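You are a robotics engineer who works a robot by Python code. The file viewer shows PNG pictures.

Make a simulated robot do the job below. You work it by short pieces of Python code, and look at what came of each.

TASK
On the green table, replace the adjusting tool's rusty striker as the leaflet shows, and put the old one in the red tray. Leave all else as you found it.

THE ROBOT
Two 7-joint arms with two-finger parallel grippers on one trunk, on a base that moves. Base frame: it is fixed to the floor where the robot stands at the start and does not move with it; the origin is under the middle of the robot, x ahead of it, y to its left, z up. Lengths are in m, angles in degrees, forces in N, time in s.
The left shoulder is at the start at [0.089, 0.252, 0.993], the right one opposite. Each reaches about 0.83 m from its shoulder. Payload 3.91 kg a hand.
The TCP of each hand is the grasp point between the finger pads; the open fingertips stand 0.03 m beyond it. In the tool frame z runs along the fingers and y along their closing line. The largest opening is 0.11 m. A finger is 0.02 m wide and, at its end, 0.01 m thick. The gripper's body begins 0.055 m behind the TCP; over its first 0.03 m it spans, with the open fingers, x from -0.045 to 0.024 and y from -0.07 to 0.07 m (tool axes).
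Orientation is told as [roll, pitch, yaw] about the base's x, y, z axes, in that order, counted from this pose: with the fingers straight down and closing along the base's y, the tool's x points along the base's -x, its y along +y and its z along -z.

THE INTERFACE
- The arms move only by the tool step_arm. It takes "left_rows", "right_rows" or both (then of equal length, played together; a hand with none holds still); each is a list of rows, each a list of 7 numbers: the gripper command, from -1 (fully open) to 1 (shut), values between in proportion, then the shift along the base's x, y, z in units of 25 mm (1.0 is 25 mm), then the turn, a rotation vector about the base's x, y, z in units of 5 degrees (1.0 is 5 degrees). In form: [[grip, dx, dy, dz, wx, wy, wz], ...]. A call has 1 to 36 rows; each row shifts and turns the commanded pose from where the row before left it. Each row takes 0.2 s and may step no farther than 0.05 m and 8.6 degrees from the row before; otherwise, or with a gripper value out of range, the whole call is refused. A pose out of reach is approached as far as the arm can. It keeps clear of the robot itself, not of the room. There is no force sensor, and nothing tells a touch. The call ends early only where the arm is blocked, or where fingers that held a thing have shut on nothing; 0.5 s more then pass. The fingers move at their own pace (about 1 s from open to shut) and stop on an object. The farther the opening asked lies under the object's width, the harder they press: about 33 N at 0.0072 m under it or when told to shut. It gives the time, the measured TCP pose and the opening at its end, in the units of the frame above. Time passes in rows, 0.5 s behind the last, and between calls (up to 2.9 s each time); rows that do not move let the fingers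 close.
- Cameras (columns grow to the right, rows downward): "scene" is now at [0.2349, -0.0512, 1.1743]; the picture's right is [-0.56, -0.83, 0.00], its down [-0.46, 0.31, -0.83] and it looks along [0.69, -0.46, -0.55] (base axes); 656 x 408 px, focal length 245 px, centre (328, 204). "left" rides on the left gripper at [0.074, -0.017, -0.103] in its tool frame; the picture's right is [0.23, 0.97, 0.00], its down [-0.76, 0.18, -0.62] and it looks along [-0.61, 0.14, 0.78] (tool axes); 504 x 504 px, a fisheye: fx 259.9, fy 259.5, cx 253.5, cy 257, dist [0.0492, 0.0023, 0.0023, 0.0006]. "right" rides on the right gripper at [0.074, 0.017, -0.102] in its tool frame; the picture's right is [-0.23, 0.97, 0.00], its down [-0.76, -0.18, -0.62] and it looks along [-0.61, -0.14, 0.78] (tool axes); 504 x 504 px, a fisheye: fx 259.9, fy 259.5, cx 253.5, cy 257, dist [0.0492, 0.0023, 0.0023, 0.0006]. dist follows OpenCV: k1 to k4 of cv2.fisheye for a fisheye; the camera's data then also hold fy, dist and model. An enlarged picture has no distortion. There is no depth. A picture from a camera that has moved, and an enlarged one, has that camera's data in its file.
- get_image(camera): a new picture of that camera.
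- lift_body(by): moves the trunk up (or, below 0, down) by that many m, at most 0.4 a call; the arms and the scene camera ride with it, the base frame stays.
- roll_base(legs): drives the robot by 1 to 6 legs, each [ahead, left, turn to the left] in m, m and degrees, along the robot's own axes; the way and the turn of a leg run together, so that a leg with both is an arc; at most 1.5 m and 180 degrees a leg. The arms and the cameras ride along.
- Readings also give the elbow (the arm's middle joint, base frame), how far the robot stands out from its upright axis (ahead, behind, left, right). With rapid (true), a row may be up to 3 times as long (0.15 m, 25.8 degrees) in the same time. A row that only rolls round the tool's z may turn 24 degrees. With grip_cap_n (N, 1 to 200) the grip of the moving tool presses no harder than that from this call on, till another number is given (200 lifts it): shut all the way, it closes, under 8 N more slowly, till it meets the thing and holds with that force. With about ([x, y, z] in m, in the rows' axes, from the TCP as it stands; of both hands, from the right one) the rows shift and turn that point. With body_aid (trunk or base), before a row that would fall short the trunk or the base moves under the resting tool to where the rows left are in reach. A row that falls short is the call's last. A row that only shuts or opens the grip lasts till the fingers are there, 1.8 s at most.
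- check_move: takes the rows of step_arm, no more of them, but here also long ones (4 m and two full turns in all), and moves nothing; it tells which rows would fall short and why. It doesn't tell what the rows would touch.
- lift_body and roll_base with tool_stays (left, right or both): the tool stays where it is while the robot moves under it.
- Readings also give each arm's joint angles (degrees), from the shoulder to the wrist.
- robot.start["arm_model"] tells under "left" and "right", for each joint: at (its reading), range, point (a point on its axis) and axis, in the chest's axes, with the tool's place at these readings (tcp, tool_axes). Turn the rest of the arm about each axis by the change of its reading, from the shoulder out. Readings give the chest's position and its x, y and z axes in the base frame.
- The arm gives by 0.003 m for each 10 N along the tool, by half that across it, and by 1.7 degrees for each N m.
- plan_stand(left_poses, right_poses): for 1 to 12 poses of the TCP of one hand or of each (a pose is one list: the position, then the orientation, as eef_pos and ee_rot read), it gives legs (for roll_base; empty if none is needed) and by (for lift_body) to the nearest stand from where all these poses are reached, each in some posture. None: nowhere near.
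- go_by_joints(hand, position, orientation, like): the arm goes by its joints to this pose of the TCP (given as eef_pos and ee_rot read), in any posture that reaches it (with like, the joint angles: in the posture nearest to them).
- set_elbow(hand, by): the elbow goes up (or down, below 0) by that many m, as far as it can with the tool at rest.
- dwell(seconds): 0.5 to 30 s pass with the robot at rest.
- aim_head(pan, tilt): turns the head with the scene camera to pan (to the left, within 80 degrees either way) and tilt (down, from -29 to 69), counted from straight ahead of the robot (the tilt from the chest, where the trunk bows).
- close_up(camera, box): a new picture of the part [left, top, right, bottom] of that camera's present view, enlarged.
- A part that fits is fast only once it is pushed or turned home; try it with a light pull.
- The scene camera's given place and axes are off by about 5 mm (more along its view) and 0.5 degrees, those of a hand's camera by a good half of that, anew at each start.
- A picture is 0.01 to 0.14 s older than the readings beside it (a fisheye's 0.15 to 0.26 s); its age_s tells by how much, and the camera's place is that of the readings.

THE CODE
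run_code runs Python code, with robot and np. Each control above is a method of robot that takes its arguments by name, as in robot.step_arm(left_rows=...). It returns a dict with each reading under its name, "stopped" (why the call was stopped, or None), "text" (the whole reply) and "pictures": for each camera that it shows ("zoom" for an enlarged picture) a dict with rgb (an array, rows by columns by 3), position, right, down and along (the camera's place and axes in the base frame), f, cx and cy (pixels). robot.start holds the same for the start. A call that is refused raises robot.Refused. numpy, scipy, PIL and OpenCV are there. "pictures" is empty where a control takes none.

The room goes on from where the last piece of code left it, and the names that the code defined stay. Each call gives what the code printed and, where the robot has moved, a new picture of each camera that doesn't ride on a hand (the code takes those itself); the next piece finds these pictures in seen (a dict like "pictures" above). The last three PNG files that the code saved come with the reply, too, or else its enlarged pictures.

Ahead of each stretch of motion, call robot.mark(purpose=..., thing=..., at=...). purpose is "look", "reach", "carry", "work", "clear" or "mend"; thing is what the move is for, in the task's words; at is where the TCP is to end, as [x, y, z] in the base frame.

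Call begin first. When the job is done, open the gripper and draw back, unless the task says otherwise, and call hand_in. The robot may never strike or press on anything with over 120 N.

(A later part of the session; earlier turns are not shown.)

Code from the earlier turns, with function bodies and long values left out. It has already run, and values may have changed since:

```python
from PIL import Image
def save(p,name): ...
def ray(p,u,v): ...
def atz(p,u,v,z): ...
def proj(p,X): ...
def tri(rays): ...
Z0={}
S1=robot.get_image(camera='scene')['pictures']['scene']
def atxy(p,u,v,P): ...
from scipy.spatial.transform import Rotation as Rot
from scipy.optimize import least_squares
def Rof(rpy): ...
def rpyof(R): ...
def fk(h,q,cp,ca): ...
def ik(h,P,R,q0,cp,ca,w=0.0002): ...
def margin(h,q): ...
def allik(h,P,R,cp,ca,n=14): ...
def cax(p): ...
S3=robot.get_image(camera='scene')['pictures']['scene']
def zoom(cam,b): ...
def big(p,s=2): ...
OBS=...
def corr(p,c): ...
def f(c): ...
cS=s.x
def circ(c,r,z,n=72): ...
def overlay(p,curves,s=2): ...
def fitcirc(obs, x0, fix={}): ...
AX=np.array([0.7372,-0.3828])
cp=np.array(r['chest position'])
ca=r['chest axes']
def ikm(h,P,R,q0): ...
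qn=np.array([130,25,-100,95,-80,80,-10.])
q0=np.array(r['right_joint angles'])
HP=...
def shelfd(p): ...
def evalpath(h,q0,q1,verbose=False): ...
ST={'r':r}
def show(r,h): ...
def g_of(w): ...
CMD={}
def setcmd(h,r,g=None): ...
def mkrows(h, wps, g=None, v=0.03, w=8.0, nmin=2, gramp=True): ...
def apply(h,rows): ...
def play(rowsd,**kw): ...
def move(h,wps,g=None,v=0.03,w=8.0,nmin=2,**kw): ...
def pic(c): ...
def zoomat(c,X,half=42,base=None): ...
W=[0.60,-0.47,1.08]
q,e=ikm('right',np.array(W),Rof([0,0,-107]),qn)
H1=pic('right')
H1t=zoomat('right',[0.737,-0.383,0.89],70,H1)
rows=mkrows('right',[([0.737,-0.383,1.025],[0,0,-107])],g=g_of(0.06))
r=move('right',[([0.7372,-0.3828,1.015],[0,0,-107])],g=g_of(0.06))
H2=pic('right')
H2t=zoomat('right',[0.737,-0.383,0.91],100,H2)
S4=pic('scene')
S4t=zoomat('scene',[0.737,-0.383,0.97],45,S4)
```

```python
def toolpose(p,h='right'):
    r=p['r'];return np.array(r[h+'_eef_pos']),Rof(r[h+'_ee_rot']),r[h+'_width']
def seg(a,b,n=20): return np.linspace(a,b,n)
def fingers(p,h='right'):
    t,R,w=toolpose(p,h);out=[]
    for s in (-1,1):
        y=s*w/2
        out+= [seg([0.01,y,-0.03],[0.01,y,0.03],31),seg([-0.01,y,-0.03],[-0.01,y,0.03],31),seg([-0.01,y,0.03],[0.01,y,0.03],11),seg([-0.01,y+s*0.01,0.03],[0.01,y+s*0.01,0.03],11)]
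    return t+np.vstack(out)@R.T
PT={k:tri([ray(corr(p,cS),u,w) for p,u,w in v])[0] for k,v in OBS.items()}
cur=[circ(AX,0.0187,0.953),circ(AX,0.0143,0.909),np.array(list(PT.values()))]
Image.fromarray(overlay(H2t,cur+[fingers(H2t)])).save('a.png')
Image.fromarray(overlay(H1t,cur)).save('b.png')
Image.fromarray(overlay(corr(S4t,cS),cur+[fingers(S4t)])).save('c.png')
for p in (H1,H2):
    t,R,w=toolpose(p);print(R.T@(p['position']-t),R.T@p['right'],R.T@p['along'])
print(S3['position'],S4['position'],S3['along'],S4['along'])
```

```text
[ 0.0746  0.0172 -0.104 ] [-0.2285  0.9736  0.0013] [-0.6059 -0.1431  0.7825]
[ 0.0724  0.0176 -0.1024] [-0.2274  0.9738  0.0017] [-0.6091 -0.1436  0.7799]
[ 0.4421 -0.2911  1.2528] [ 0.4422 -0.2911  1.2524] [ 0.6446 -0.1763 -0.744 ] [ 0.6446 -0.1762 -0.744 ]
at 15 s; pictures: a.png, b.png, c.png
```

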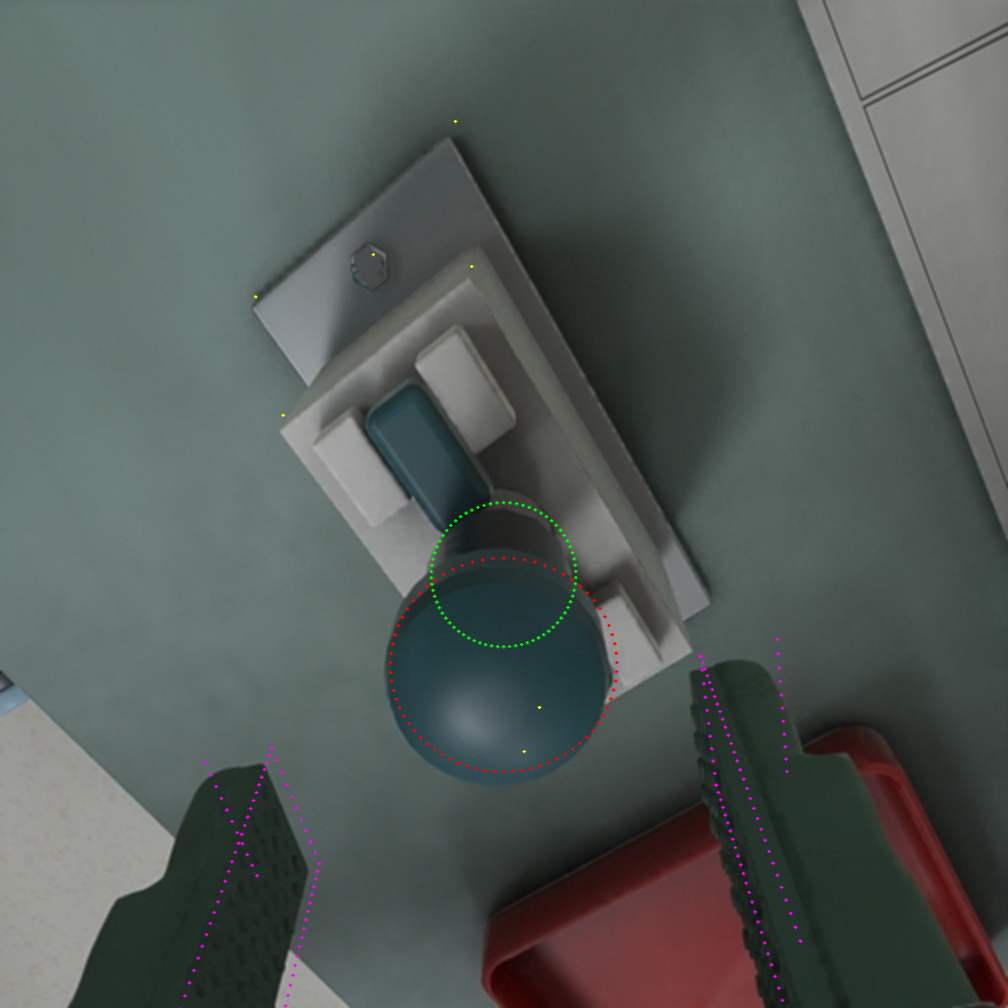

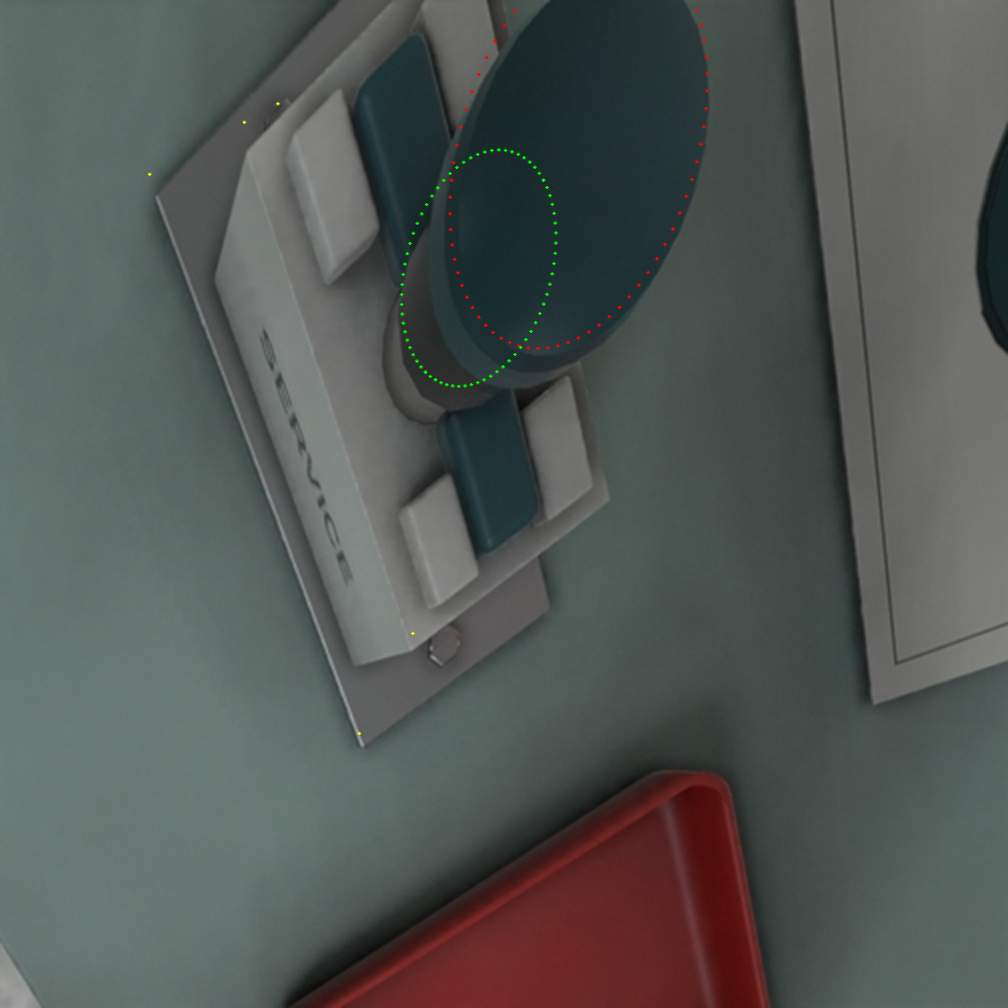

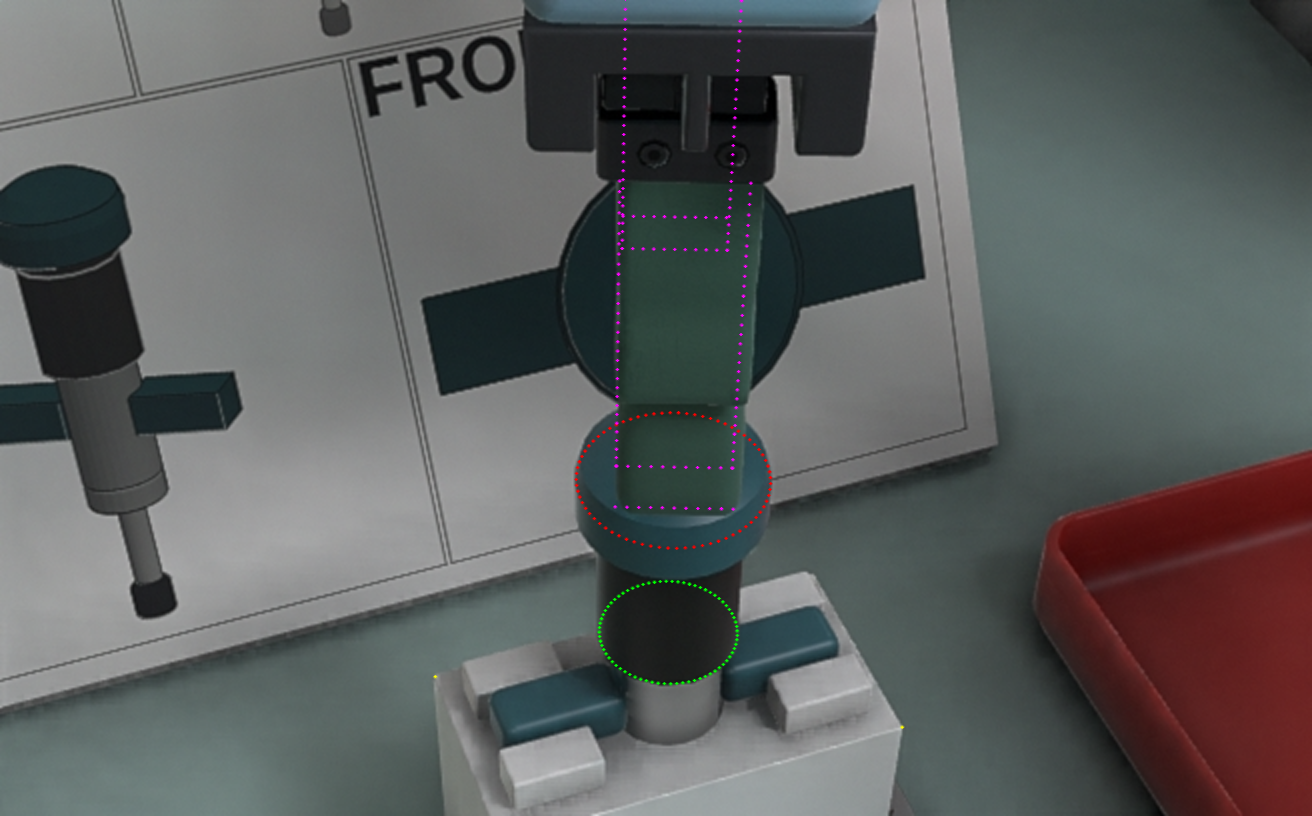

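```python
def snap():
    return {h:dict(p=CMD[h]['p'].copy(),R=CMD[h]['R'].copy()) for h in CMD}
for p in (H1,H1t): p['cmd']={'right':dict(p=np.array(W),R=Rof([0,0,-107]))}
for p in (H2,H2t,S4,S4t): p['cmd']=snap()
def pic(c):
    p=robot.get_image(camera=c)['pictures'][c];p['r']=ST['r'];p['cmd']=snap();return p
def zoomat(c,X,half=42,base=None):
    p=base or pic(c);u,v=proj(p,np.array(X,float))
    H,W=p['rgb'].shape[:2];hw=half*W/H
    u=np.clip(u,hw,W-hw);v=np.clip(v,half,H-half)
    z=zoom(c,[u-hw,v-half,u+hw,v+half]);z['r']=ST['r'];z['cmd']=snap();return z
def hz(c,box=(183,135,323,275)):
    z=zoom(c,box);z['r']=ST['r'];z['cmd']=snap();return z
r=move('right',[([0.7381,-0.3831,0.976],None)],v=0.015)
H3=hz('right');S5t=zoomat('scene',[0.737,-0.383,0.95],40)
Image.fromarray(overlay(H3,[circ([0.7381,-0.3831],0.0187,0.953),fingers(H3)])).save('a.png');Image.fromarray(big(S5t)).save('c.png')
for p in (H1,H1t,H2,H2t,H3):
    t,R=p['cmd']['right']['p'],p['cmd']['right']['R'];print(R.T@(p['position']-t),R.T@p['right'],R.T@p['along'],p['f'],p['cx'],p['cy'])
```

```text
t 16.2 right [ 0.7381 -0.383   0.9764] [0.1, 0.2, -107.0] w 0.0598 q [131.2, 29.3, -90.2, 98.8, -80.1, 93.3, -3.4] stopped None
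   err mm [0.  0.1 0.4] deg [ 0.16 -0.15 -0.  ]
[ 0.0743  0.0166 -0.1046] [-0.2268  0.974   0.0004] [-0.6034 -0.1407  0.7849] 259.9 253.5 257.0
[ 0.0743  0.0166 -0.1046] [-0.2268  0.974   0.0004] [-0.6034 -0.1407  0.7849] 453.3 41.4 720.7
[ 0.0725  0.0167 -0.1032] [-0.2274  0.9738  0.0025] [-0.6064 -0.1436  0.782 ] 259.9 253.5 257.0
[ 0.0725  0.0167 -0.1032] [-0.2274  0.9738  0.0025] [-0.6064 -0.1436  0.782 ] 530.2 249.8 471.0
[ 0.0744  0.0165 -0.103 ] [-0.2274  0.9738  0.0005] [-0.6056 -0.1417  0.783 ] 856.7 253.6 441.5
at 16 s; pictures: scene, a.png, c.png
```

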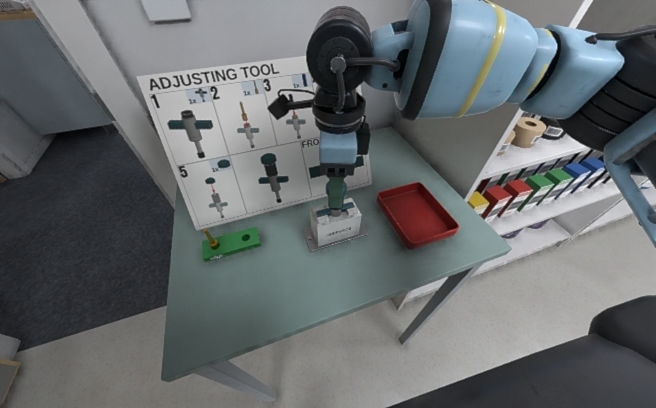

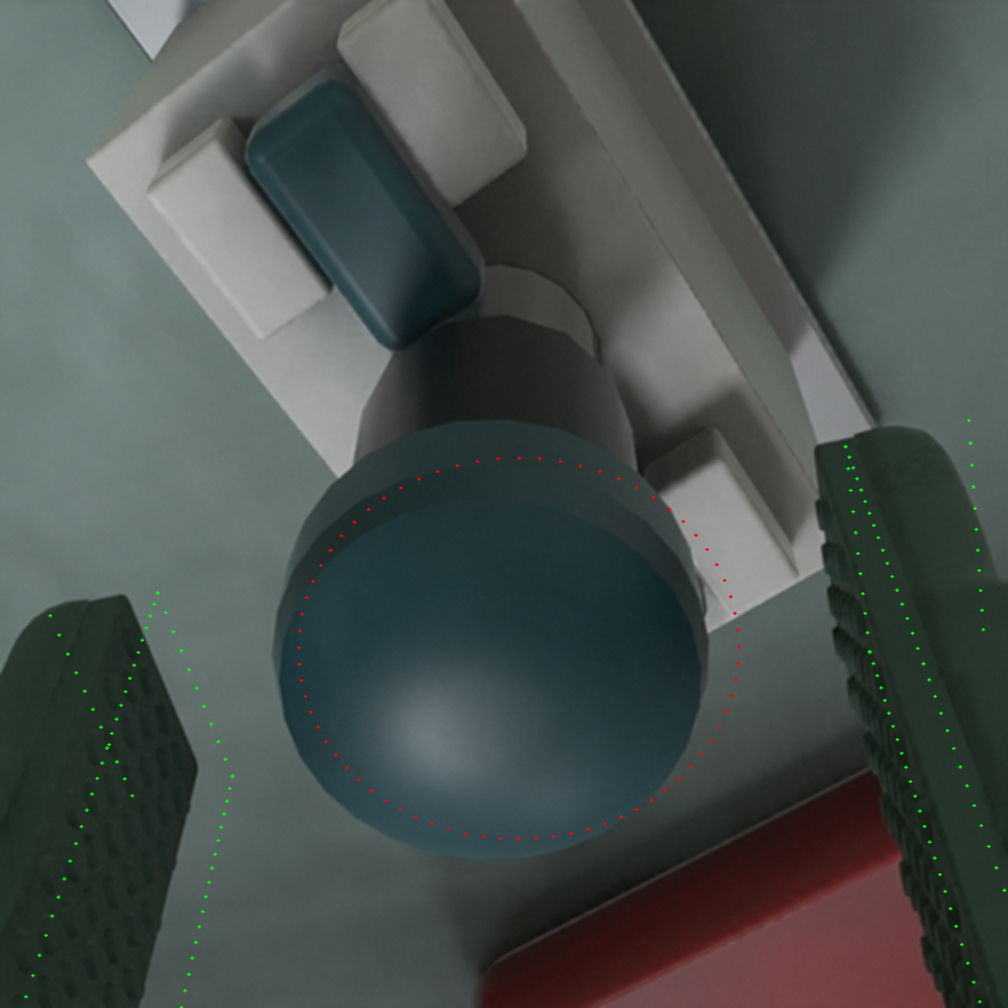

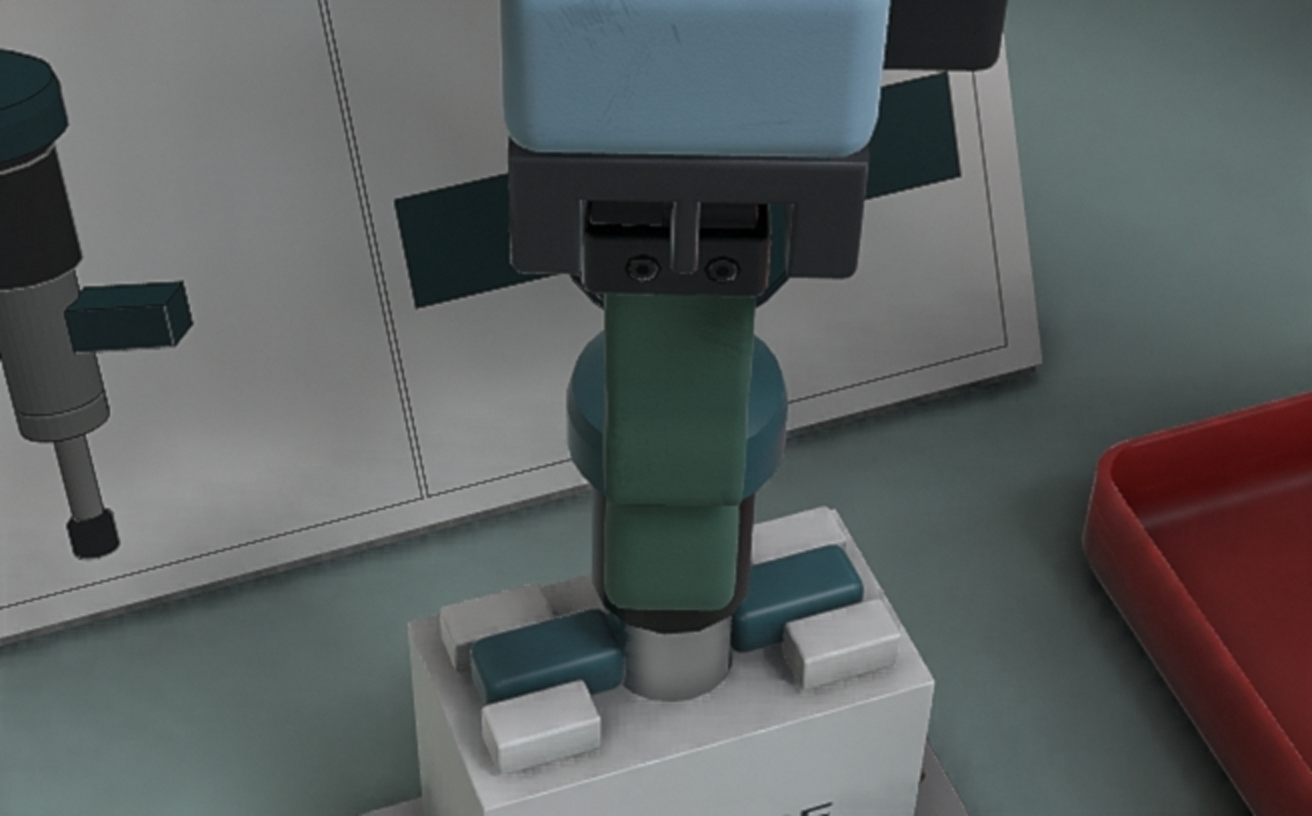

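```python
def grip(h,g,n=1,**kw): return play({h:[[float(g),0,0,0,0,0,0]]*n},**kw)
r=grip('right',1)
H4=hz('right')
robot.mark(purpose='work',thing='teal cap, pulled off its peg',at=[0.738,-0.383,0.988])
r=move('right',[([0.7381,-0.3831,0.988],None)],v=0.003)
H5=hz('right');S6t=zoomat('scene',[0.737,-0.383,0.95],40)
Image.fromarray(np.hstack([H4['rgb'],H5['rgb']])).save('a.png');Image.fromarray(big(S6t)).save('c.png')
```

```text
t 17.2 right [ 0.7381 -0.383   0.9767] [0.0, 0.2, -107.1] w 0.0369 q [131.2, 29.3, -90.2, 98.8, -80.1, 93.3, -3.4] stopped None
   err mm [0.  0.1 0.7] deg [ 0.19 -0.06 -0.1 ]
t 18.8 right [ 0.7381 -0.3825  0.9883] [0.0, 0.2, -107.1] w 0.0369 q [132.1, 29.3, -89.4, 98.5, -79.1, 94.5, -3.6] stopped None
   err mm [0.  0.6 0.3] deg [ 0.19 -0.06 -0.1 ]
at 19 s; pictures: scene, a.png, c.png
```

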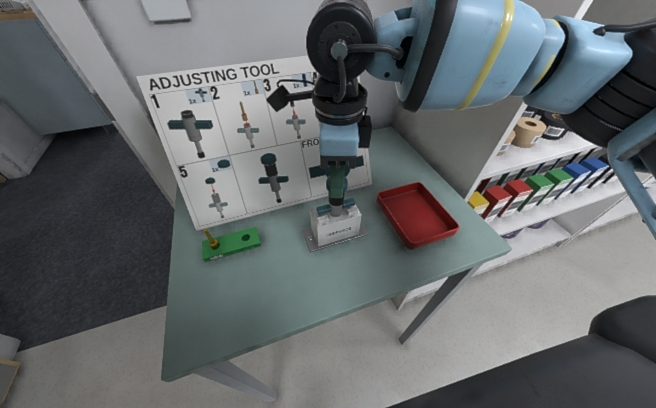

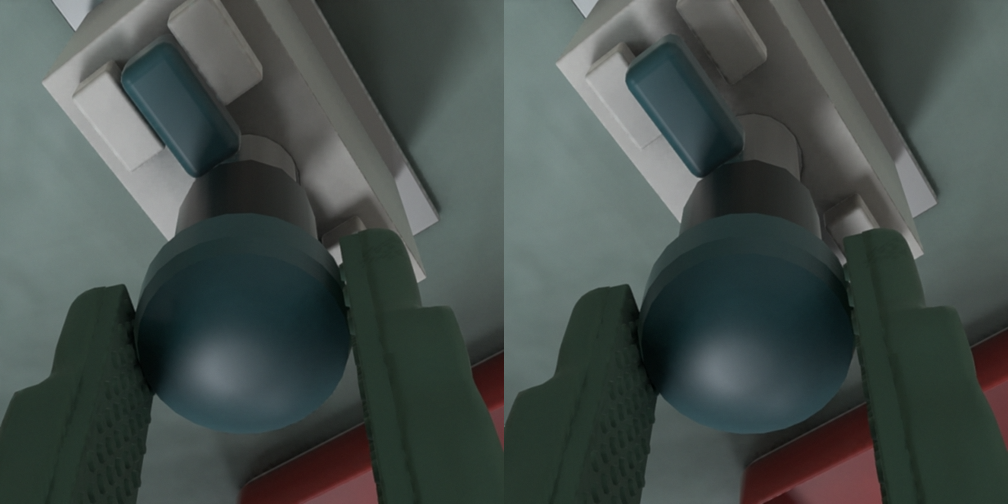

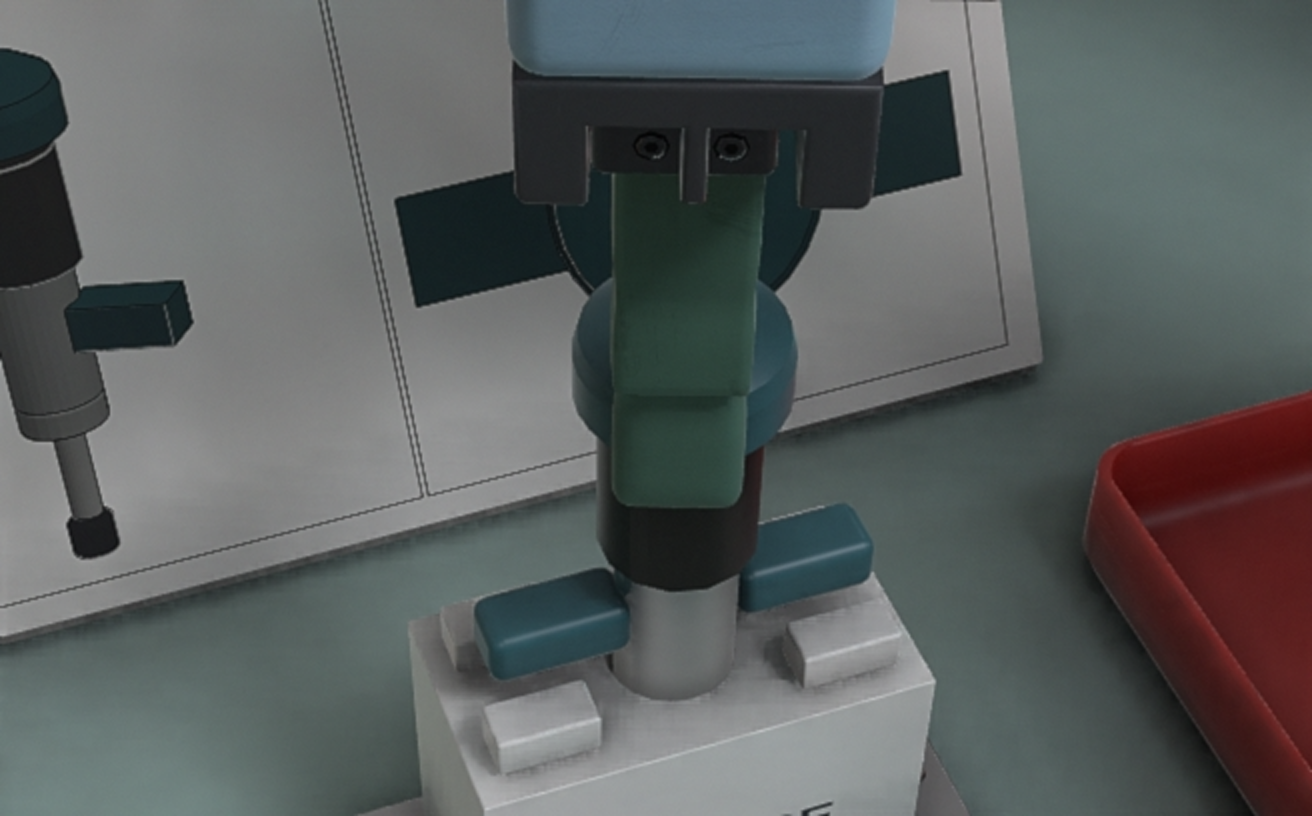

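```python
robot.mark(purpose='work',thing='teal cap and black sleeve, turned loose',at=[0.738,-0.383,0.976])
r=move('right',[([0.7381,-0.3831,0.976],None)],v=0.005)
H6=hz('right')
r=move('right',[([0.7381,-0.3831,0.976],[0,0,-87])],w=5)
H7=hz('right');S7t=zoomat('scene',[0.737,-0.383,0.93],35)
Image.fromarray(np.hstack([big(H6),big(H7)])).save('a.png');Image.fromarray(big(S7t)).save('c.png')
```

```text
t 19.9 right [ 0.7372 -0.3842  0.9849] [0.1, 0.1, -107.1] w 0.0369 q [131.7, 29.4, -89.5, 98.5, -79.8, 94.1, -3.6] stopped None
   err mm [-0.9 -1.1  8.9] deg [ 0.07 -0.12 -0.1 ]
t 21.5 right [ 0.738  -0.3829  0.9837] [0.3, -0.3, -87.5] w 0.0369 q [131.1, 29.0, -89.3, 98.5, -80.3, 94.5, -22.9] stopped None
   err mm [-0.1  0.2  7.7] deg [-0.29 -0.31 -0.5 ]
at 22 s; pictures: scene, c.png
```

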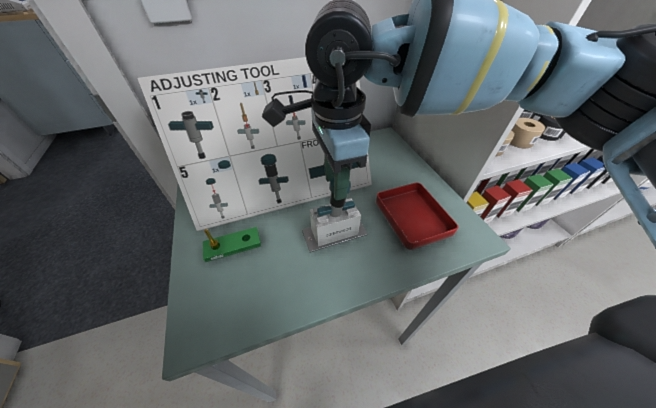

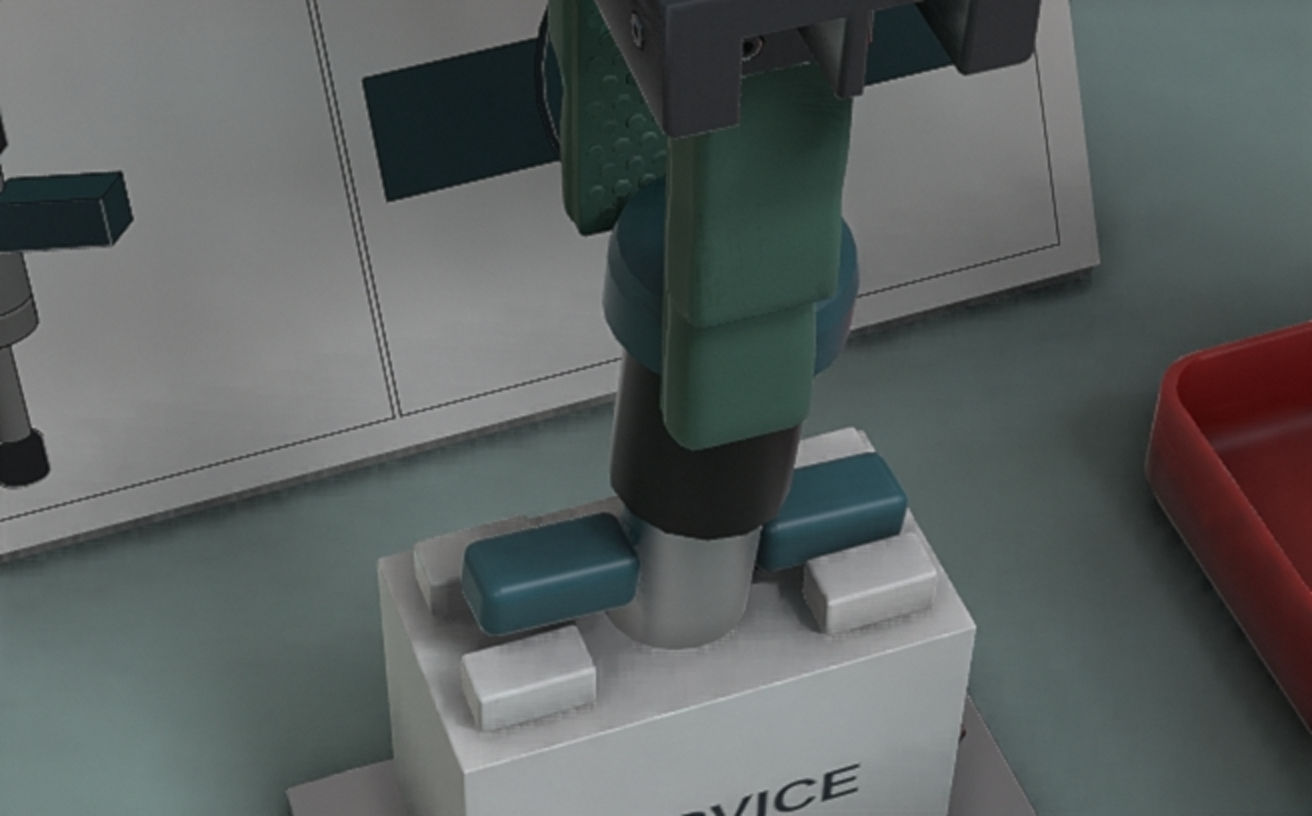

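```python
def gam(a,g=0.6): return (255*(a/255.)**g).astype(np.uint8)
Image.fromarray(gam(big(H5))).save('a.png');Image.fromarray(gam(big(H6))).save('b.png');Image.fromarray(gam(big(H7))).save('c.png')
```

```text
at 22 s; pictures: a.png, b.png, c.png
```

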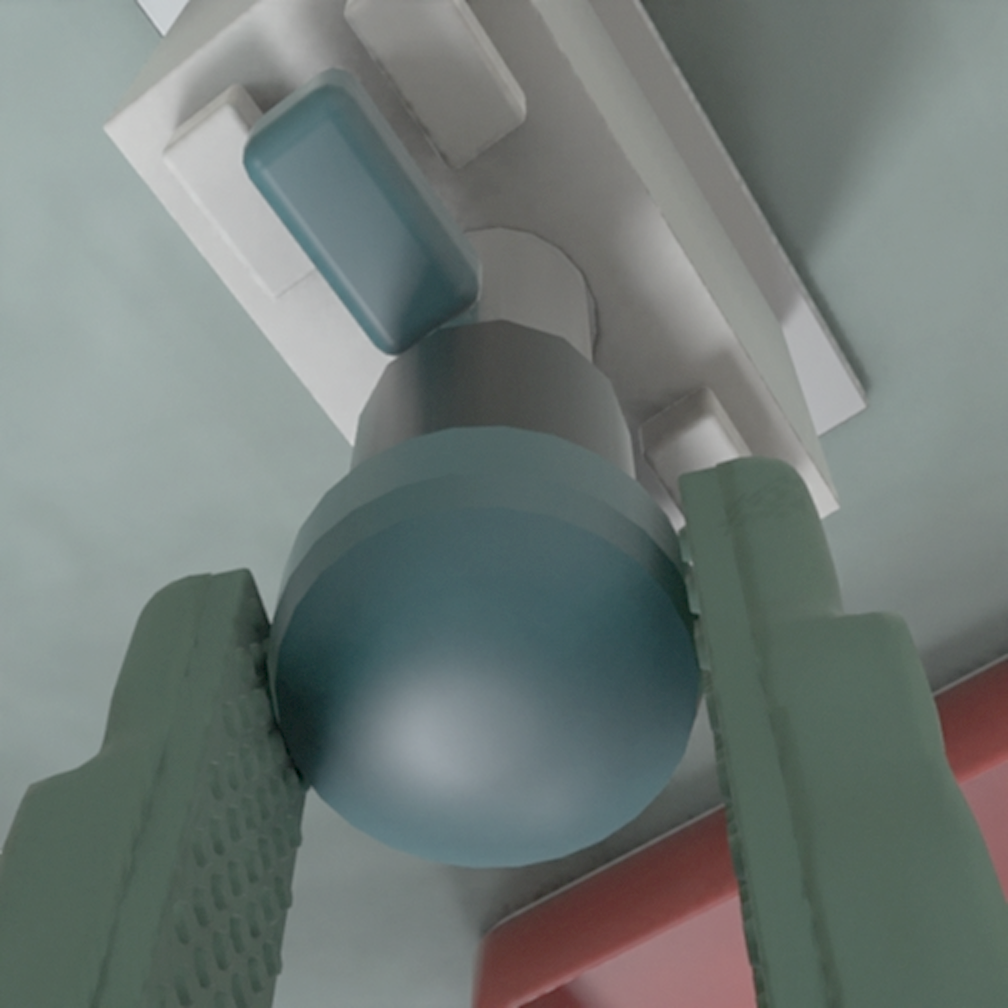

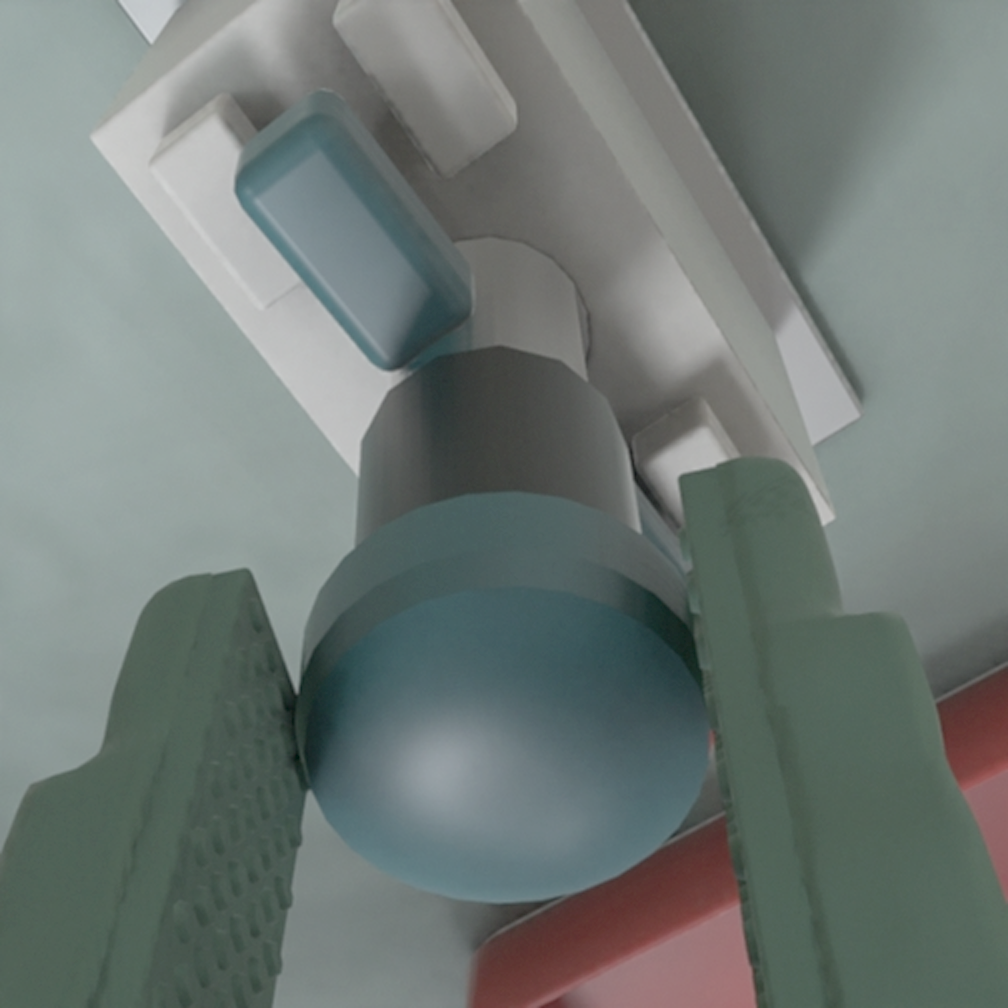

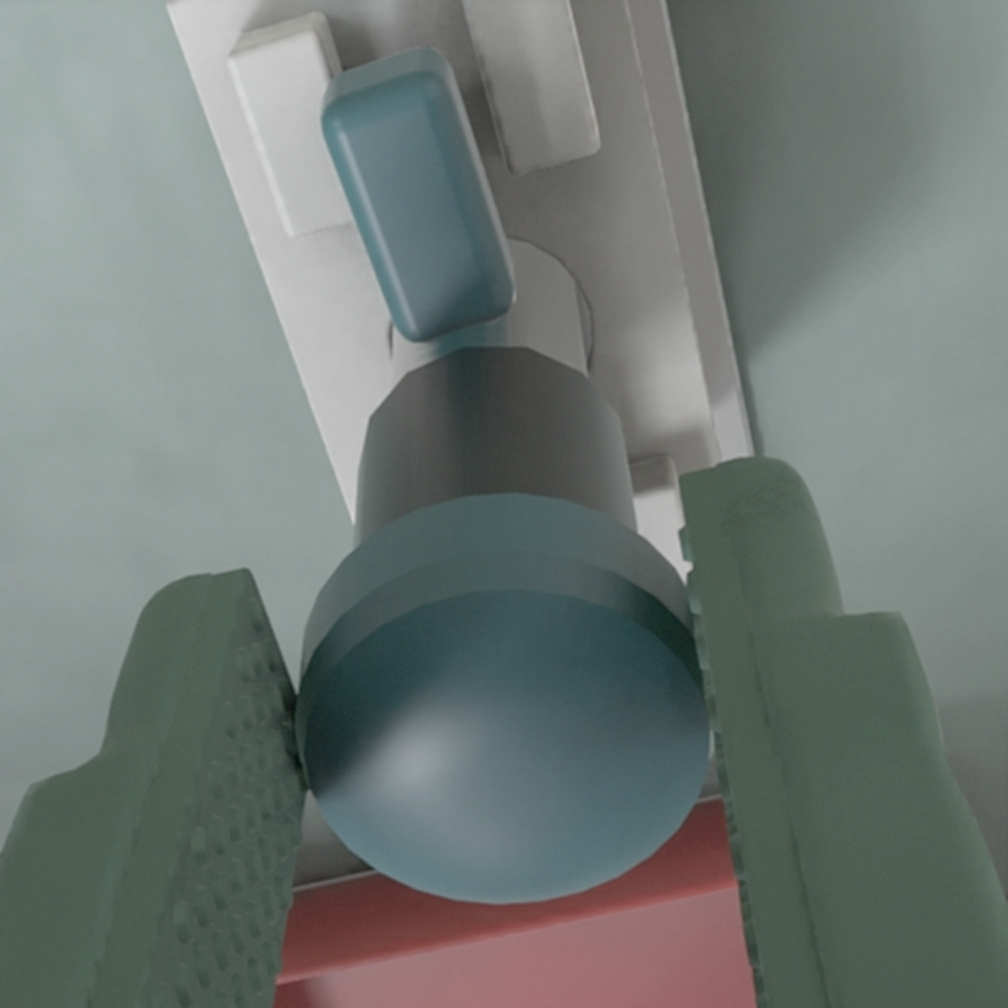

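```python
NOM={}
def ortho(B):
    U,_,Vt=np.linalg.svd(B);return U@Vt
rr=np.array([-0.2274,0.9738,0.0]);al=np.array([-0.6080,-0.1420,0.7812]);NOM['right']=(np.array([0.074,0.017,-0.1025]),ortho(np.c_[rr,np.cross(al,rr),al]))
rr=np.array([0.2274,0.9738,0.0]);al=np.array([-0.6080,0.1420,0.7812]);NOM['left']=(np.array([0.074,-0.017,-0.1025]),ortho(np.c_[rr,np.cross(al,rr),al]))
cH={'right':np.zeros(6),'left':np.zeros(6)}
def hcam(p,h='right',c=None,t=None,R=None):
    c=cH[h] if c is None else c
    if t is None: t,R,_=toolpose(p,h)
    q=dict(p);q['position']=t+R@NOM[h][0];q['right'],q['down'],q['along']=(R@NOM[h][1]).T
    return corr(q,c)
def tcam(p,h='right',c=None): return hcam(p,h,c,np.zeros(3),np.eye(3))
# full-res finger zooms at the present opening
Fa=hz('right',(190,195,270,275));Fb=hz('right',(240,170,320,250));Fc=hz('right',(208,135,298,225))
Image.fromarray(gam(big(Fa))).save('a.png');Image.fromarray(gam(big(Fb))).save('b.png');Image.fromarray(gam(big(Fc))).save('c.png')
```

```text
at 22 s; pictures: a.png, b.png, c.png
```

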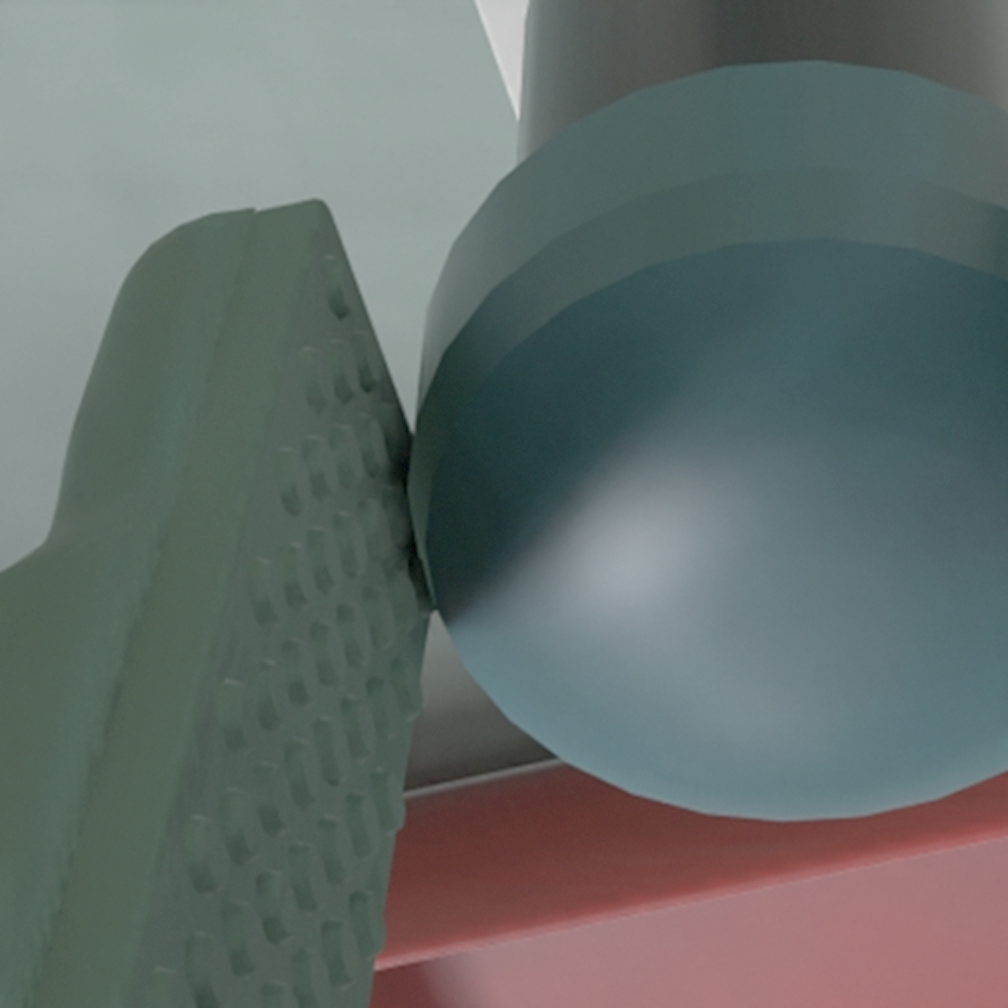

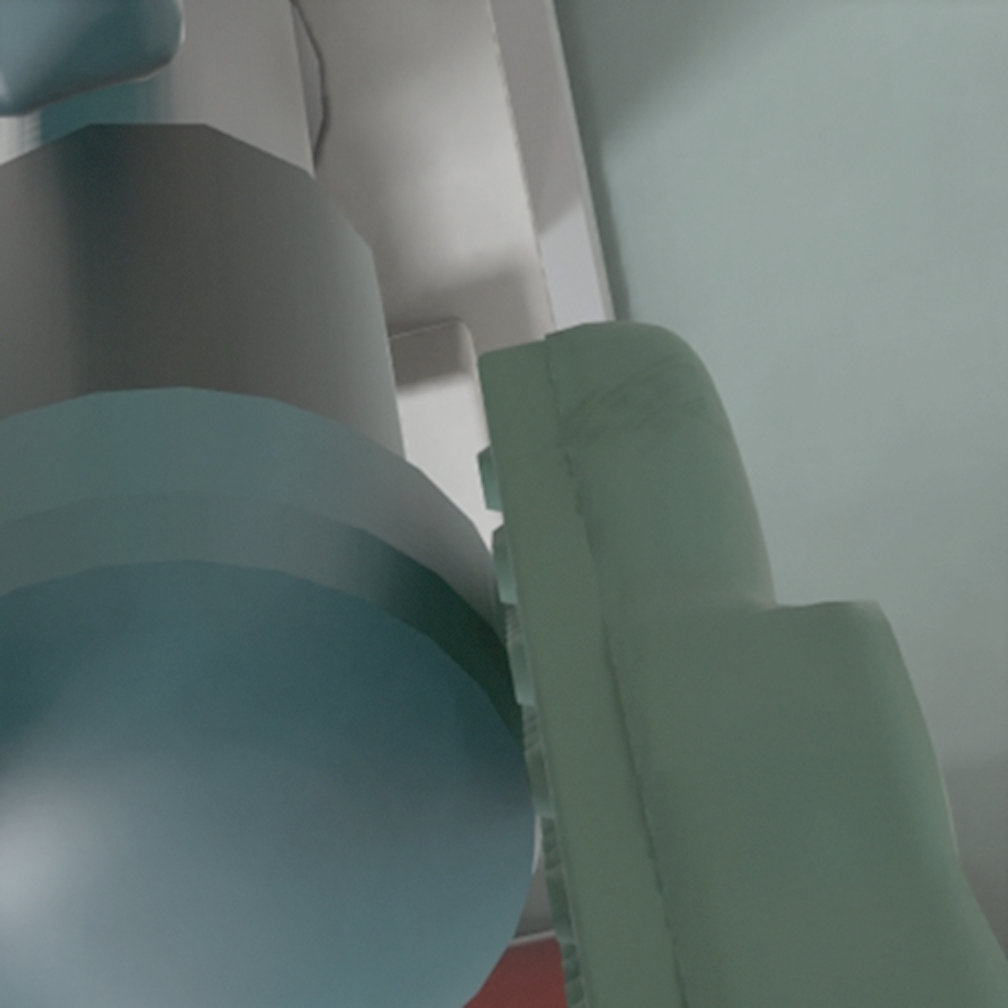

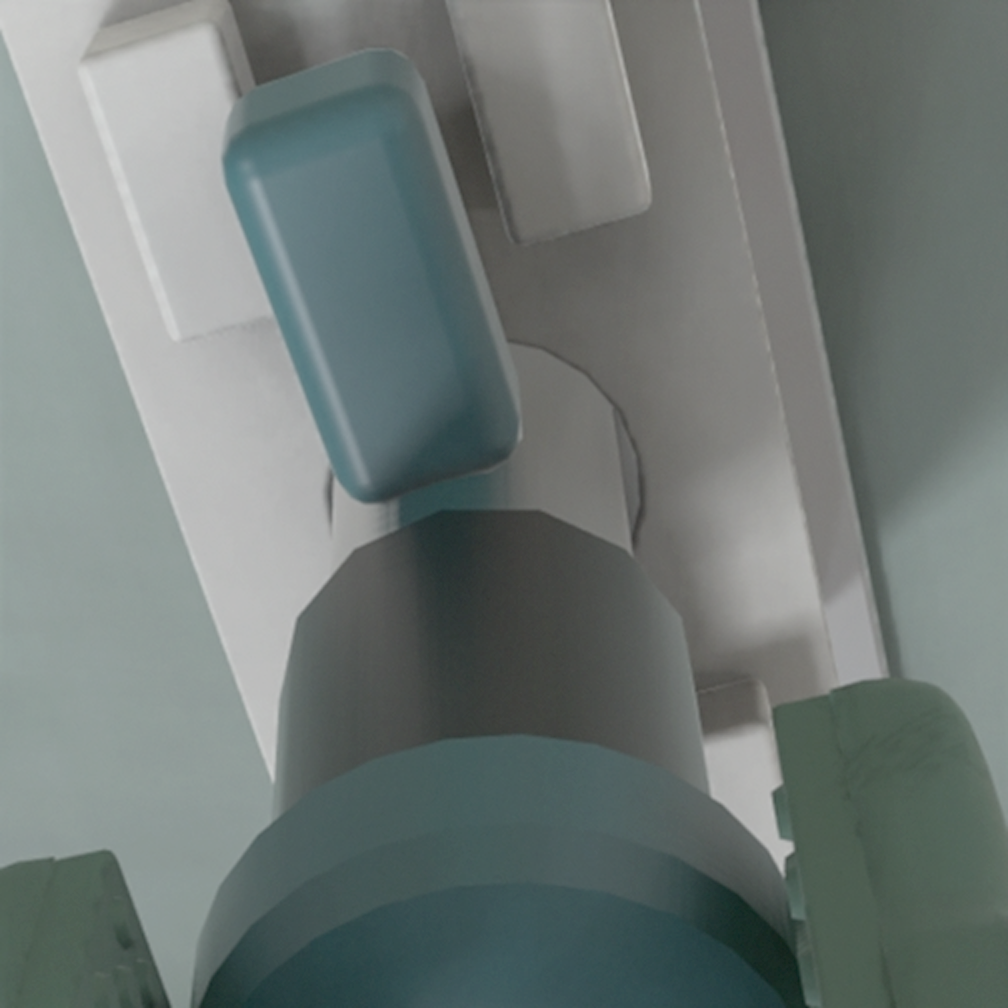

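```python
HOBS=[(H1t,dict(pl_fl=(157,199),pl_fr=(363,745),pl_br=(549,608),blk_fl=(248,152),blk_fr=(413,650),blk_br=(609,498))),
(H2t,dict(pl_fl=(252,309),pl_bl=(448,140),pl_br=(709,601),blk_fl=(280,432),blk_bl=(470,278),blk_br=(691,651),bolt=(369,267))),
(H4,dict(blk_fl=(86,162),blk_br=(854,556),pl_br=(878,438))),
(H5,dict(blk_fl=(104,127),blk_br=(838,507),pl_br=(865,405))),
(H6,dict(blk_fl=(90,137),blk_br=(834,517),pl_br=(860,414)))]
FOBS=[(H3,-1,0,(124,595)),(H3,1,0,(816,446)),(Fa,-1,0,(322,200)),(Fb,1,0,(479,357)),(Fa,-1,1,(256,210)),(Fb,1,1,(546,340)),(H3,-1,1,(87,600)),(H3,1,1,(855,436)),(H3,-1,2,(197,770))]
def bundle():
    global cS,PT,FP
    PT.setdefault('pl_br',PT['pl_fr']+PT['pl_bl']-PT['pl_fl']);PT.setdefault('blk_br',PT['blk_fr']+PT['blk_bl']-PT['blk_fl'])
    names=list(PT);nh=len(HOBS)
    def f(x):
        c=x[:6];ch=x[6:12];fp=x[12:16];dp=x[16:16+6*nh].reshape(-1,6);ds=x[16+6*nh:16+6*nh+12].reshape(4,3);X=dict(zip(names,x[28+6*nh:].reshape(-1,3)));res=[]
        for k,v in OBS.items():
            for i,(p,u,w) in enumerate(v):
                res+=list((proj(corr(p,c),X[k]+ds[i])-[u,w])/1.0)
        for (p,d),e in zip(HOBS,dp):
            t,R,_=toolpose(p);q=hcam(p,'right',ch,t+e[:3],Rot.from_rotvec(e[3:]).as_matrix()@R)
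            for k,uv in d.items(): res+=list((proj(q,X[k])*2-uv)/2.0)
        for p,s,k,uv in FOBS:
            w=toolpose(p)[2]
            P=[fp[0]*(-1 if k==2 else 1),s*(w/2+(fp[2] if k==1 else fp[1])),fp[3]]
            res+=list((proj(tcam(p,'right',ch),P)*2-uv)/3.0)
        return np.r_[res,c[:3]/0.004,c[3:]/0.007,ch[:3]/0.0025,ch[3:]/0.005,(fp-[0.0095,0.0005,0.003,0.03])/[0.001,0.001,0.002,0.0007],(dp[:,:3]/0.0005).ravel(),(dp[:,3:]/0.0015).ravel(),ds.ravel()/0.0007]
    x0=np.r_[cS,cH['right'],0.0095,0.0005,0.003,0.03,np.zeros(6*nh+12),np.array([PT[k] for k in names]).ravel()]
    s=least_squares(f,x0,x_scale=0.001,loss='soft_l1',f_scale=1.5);x=s.x
    cS=x[:6];cH['right']=x[6:12];FP=x[12:16];PT=dict(zip(names,x[28+6*nh:].reshape(-1,3)))
    print('cS',cS,'cH',cH['right'],'fp',FP,'rms',np.std(s.fun));print(np.round(x[16:16+6*nh].reshape(-1,6)*1000,1))
    for k in PT: print(k,PT[k])
    print('centre',sum(PT[k] for k in ('blk_fl','blk_fr','blk_bl','blk_br'))/4,sum(PT[k] for k in ('pl_fl','pl_fr','pl_bl','pl_br'))/4)
bundle()
def ang(p,a,b,z):
    A=atz(p,a[0]/2,a[1]/2,z);B=atz(p,b[0]/2,b[1]/2,z);return np.degrees(np.arctan2(*(A-B)[1::-1])),A,B
for n,p,l,z in (('H5',H5,[(385,366),(437,332),(499,320),(558,337),(605,378)],0.921),('H6',H6,[(386,390),(437,357),(500,346),(560,362),(608,402)],0.917),('Fc',Fc,[(297,618),(355,548),(443,510),(540,510),(626,548),(681,617)],0.917)):
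    q=hcam(p);x,e=fitcirc([(q,[(u/2,v/2) for u,v in l])],[0.738,-0.383,z,0.0143],{2:1});print(n,x,e)
    print([round(float(np.degrees(np.arctan2(*(atz(q,u/2,v/2,z)[:2]-x[:2])[::-1]))),1) for u,v in l])
```

```text
cS [-0.0036 -0.0002  0.0009  0.0022  0.003   0.0046] cH [ 0.0023  0.0007 -0.0008  0.0048 -0.0003 -0.0031] fp [0.0097 0.0005 0.0037 0.03  ] rms 0.8345767723974855
[[-0.7  1.3  0.1  2.8  1.6  1. ]
 [-0.  -1.7  0.2 -1.7 -0.3 -0.5]
 [-0.   0.2 -0.4  0.3  0.2  0.2]
 [-0.1 -0.7  0.1 -0.5  0.1  0. ]
 [ 1.4  0.5  0.   0.4 -1.1 -0. ]]
blk_fl [ 0.711  -0.3416  0.8853]
blk_fr [ 0.7168 -0.431   0.8855]
blk_bl [ 0.7582 -0.3386  0.8851]
pl_fl [ 0.7042 -0.3229  0.8202]
pl_fr [ 0.7125 -0.4512  0.821 ]
pl_bl [ 0.7629 -0.3183  0.8204]
bolt [ 0.7341 -0.3297  0.8238]
g_bl [ 0.7808 -0.1158  0.8311]
g_br [ 0.7888 -0.2252  0.8305]
g_fl [ 0.7376 -0.1189  0.8309]
g_fr [ 0.745  -0.2285  0.8308]
tip [ 0.7608 -0.1421  0.8875]
hole [ 0.7651 -0.2019  0.8312]
shoulder [ 0.761  -0.1421  0.8432]
pl_br [ 0.7716 -0.4471  0.8184]
blk_br [ 0.7646 -0.4277  0.884 ]
centre [ 0.7376 -0.3847  0.885 ] [ 0.7378 -0.3849  0.82  ]
H5 [ 0.7375 -0.3837  0.921   0.0147] [ 0.05 -0.13  0.08  0.02 -0.03]
[107.5, 81.8, 56.5, 32.0, 6.3]
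H6 [ 0.735  -0.3887  0.917   0.0153] [ 0.03 -0.06  0.03  0.02 -0.02]
[106.0, 81.6, 56.8, 32.7, 7.5]
Fc [ 0.7382 -0.3871  0.917   0.0148] [ 0.01  0.04 -0.08 -0.02  0.11 -0.06]
[141.7, 116.7, 91.5, 66.3, 41.7, 17.5]
at 22 s; pictures: none, as the robot has not moved
```

```python
print('H3 left',ang(hcam(H3),(250,175),(375,338),0.894)); print('H3 right',ang(hcam(H3),(350,85),(478,258),0.890))
print('H5 left',ang(hcam(H5),(247,175),(375,342),0.906)); print('H5 right',ang(hcam(H5),(352,82),(478,262),0.900))
print('Fc left',ang(hcam(Fc),(226,185),(335,475),0.904)); print('Fc right',ang(hcam(Fc),(422,85),(520,410),0.896))
print('Fc blk front edge',ang(hcam(Fc),(3,35),(270,770),0.885),'back',ang(hcam(Fc),(694,0),(836,680),0.885))
print('lug back inner',ang(hcam(Fc),(447,0),(512,238),0.892),'lug front outer',ang(hcam(Fc),(80,72),(172,338),0.892))
for n,p,l in (('H4',H4,[(277,700),(310,790),(380,845),(485,866),(600,838),(665,780),(700,690)]),('H7',H7,[(305,790),(345,848),(410,888),(500,903),(600,886),(670,838),(708,760)])):
    q=tcam(p);pts=[]
    for z in (0.019,0.021,0.023):
        x,e=fitcirc([(q,[(u/2,v/2) for u,v in l])],[0,0,z,0.0187],{2:1});print(n,x,e)
print(atz(corr(S7t,cS),731/2,275/2,0.961),atz(corr(S5t,cS),677/2,410/2,0.953))
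```

```text
H3 left (np.float64(95.2234348049616), array([ 0.7281, -0.3505,  0.894 ]), array([ 0.73  , -0.3716,  0.894 ]))
H3 right (np.float64(96.42337187174178), array([ 0.7411, -0.349 ,  0.89  ]), array([ 0.7436, -0.3708,  0.89  ]))
H5 left (np.float64(95.07701937033475), array([ 0.7277, -0.3497,  0.906 ]), array([ 0.7297, -0.3714,  0.906 ]))
H5 right (np.float64(94.7660124718427), array([ 0.741 , -0.3486,  0.9   ]), array([ 0.7429, -0.3712,  0.9   ]))
Fc left (np.float64(97.68378319844044), array([ 0.7269, -0.3532,  0.904 ]), array([ 0.7296, -0.3734,  0.904 ]))
Fc right (np.float64(96.39911589640376), array([ 0.7403, -0.3514,  0.896 ]), array([ 0.7428, -0.3741,  0.896 ]))
Fc blk front edge (np.float64(94.89332185105191), array([ 0.7112, -0.3453,  0.885 ]), array([ 0.7162, -0.4037,  0.885 ])) back (np.float64(94.74976340700648), array([ 0.7593, -0.352 ,  0.885 ]), array([ 0.7637, -0.4044,  0.885 ]))
lug back inner (np.float64(95.38764067748761), array([ 0.7427, -0.3474,  0.892 ]), array([ 0.7442, -0.3633,  0.892 ])) lug front outer (np.float64(94.69450333791904), array([ 0.7172, -0.3472,  0.892 ]), array([ 0.7187, -0.3657,  0.892 ]))
H4 [-0.0015 -0.0002  0.019   0.0178] [-0.27  0.19  0.25 -0.12 -0.1  -0.18  0.24]
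H4 [-0.0027 -0.0006  0.021   0.0181] [-0.27  0.19  0.25 -0.12 -0.11 -0.19  0.25]
H4 [-0.0039 -0.0009  0.023   0.0184] [-0.28  0.2   0.25 -0.13 -0.11 -0.19  0.25]
H7 [-0.0059  0.0001  0.019   0.018 ] [-0.06  0.13  0.06 -0.27  0.08  0.17 -0.11]
H7 [-0.0072 -0.0002  0.021   0.0183] [-0.06  0.13  0.06 -0.28  0.08  0.17 -0.11]
H7 [-0.0085 -0.0005  0.023   0.0186] [-0.06  0.13  0.06 -0.28  0.08  0.17 -0.11]
[ 0.7337 -0.3908  0.961 ] [ 0.7347 -0.3837  0.953 ]
at 22 s; pictures: none, as the robot has not moved
```

```python
robot.mark(purpose='mend',thing='adjusting tool, seated again between the lugs of its stand',at=[0.7386,-0.3786,0.977])
r=move('right',[([0.7381,-0.3831,0.984],[0,0,-87.5]),([0.7386,-0.3786,0.986],[0,0,-90])],v=0.004,w=1.5)
H8=hz('right');Fc2=hz('right',(208,135,298,225));S8t=zoomat('scene',[0.737,-0.383,0.93],35)
Image.fromarray(gam(big(H8))).save('a.png');Image.fromarray(gam(big(Fc2))).save('b.png');Image.fromarray(big(S8t)).save('c.png')
```

```text
t 23.1 right [ 0.738  -0.3784  0.9832] [-0.1, -0.1, -89.9] w 0.0369 q [131.1, 28.4, -89.2, 98.0, -80.0, 94.5, -20.3] stopped None
   err mm [-0.6  0.2 -2.8] deg [-0.1  0.1  0.1]
at 23 s; pictures: scene, a.png, b.png, c.png
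```

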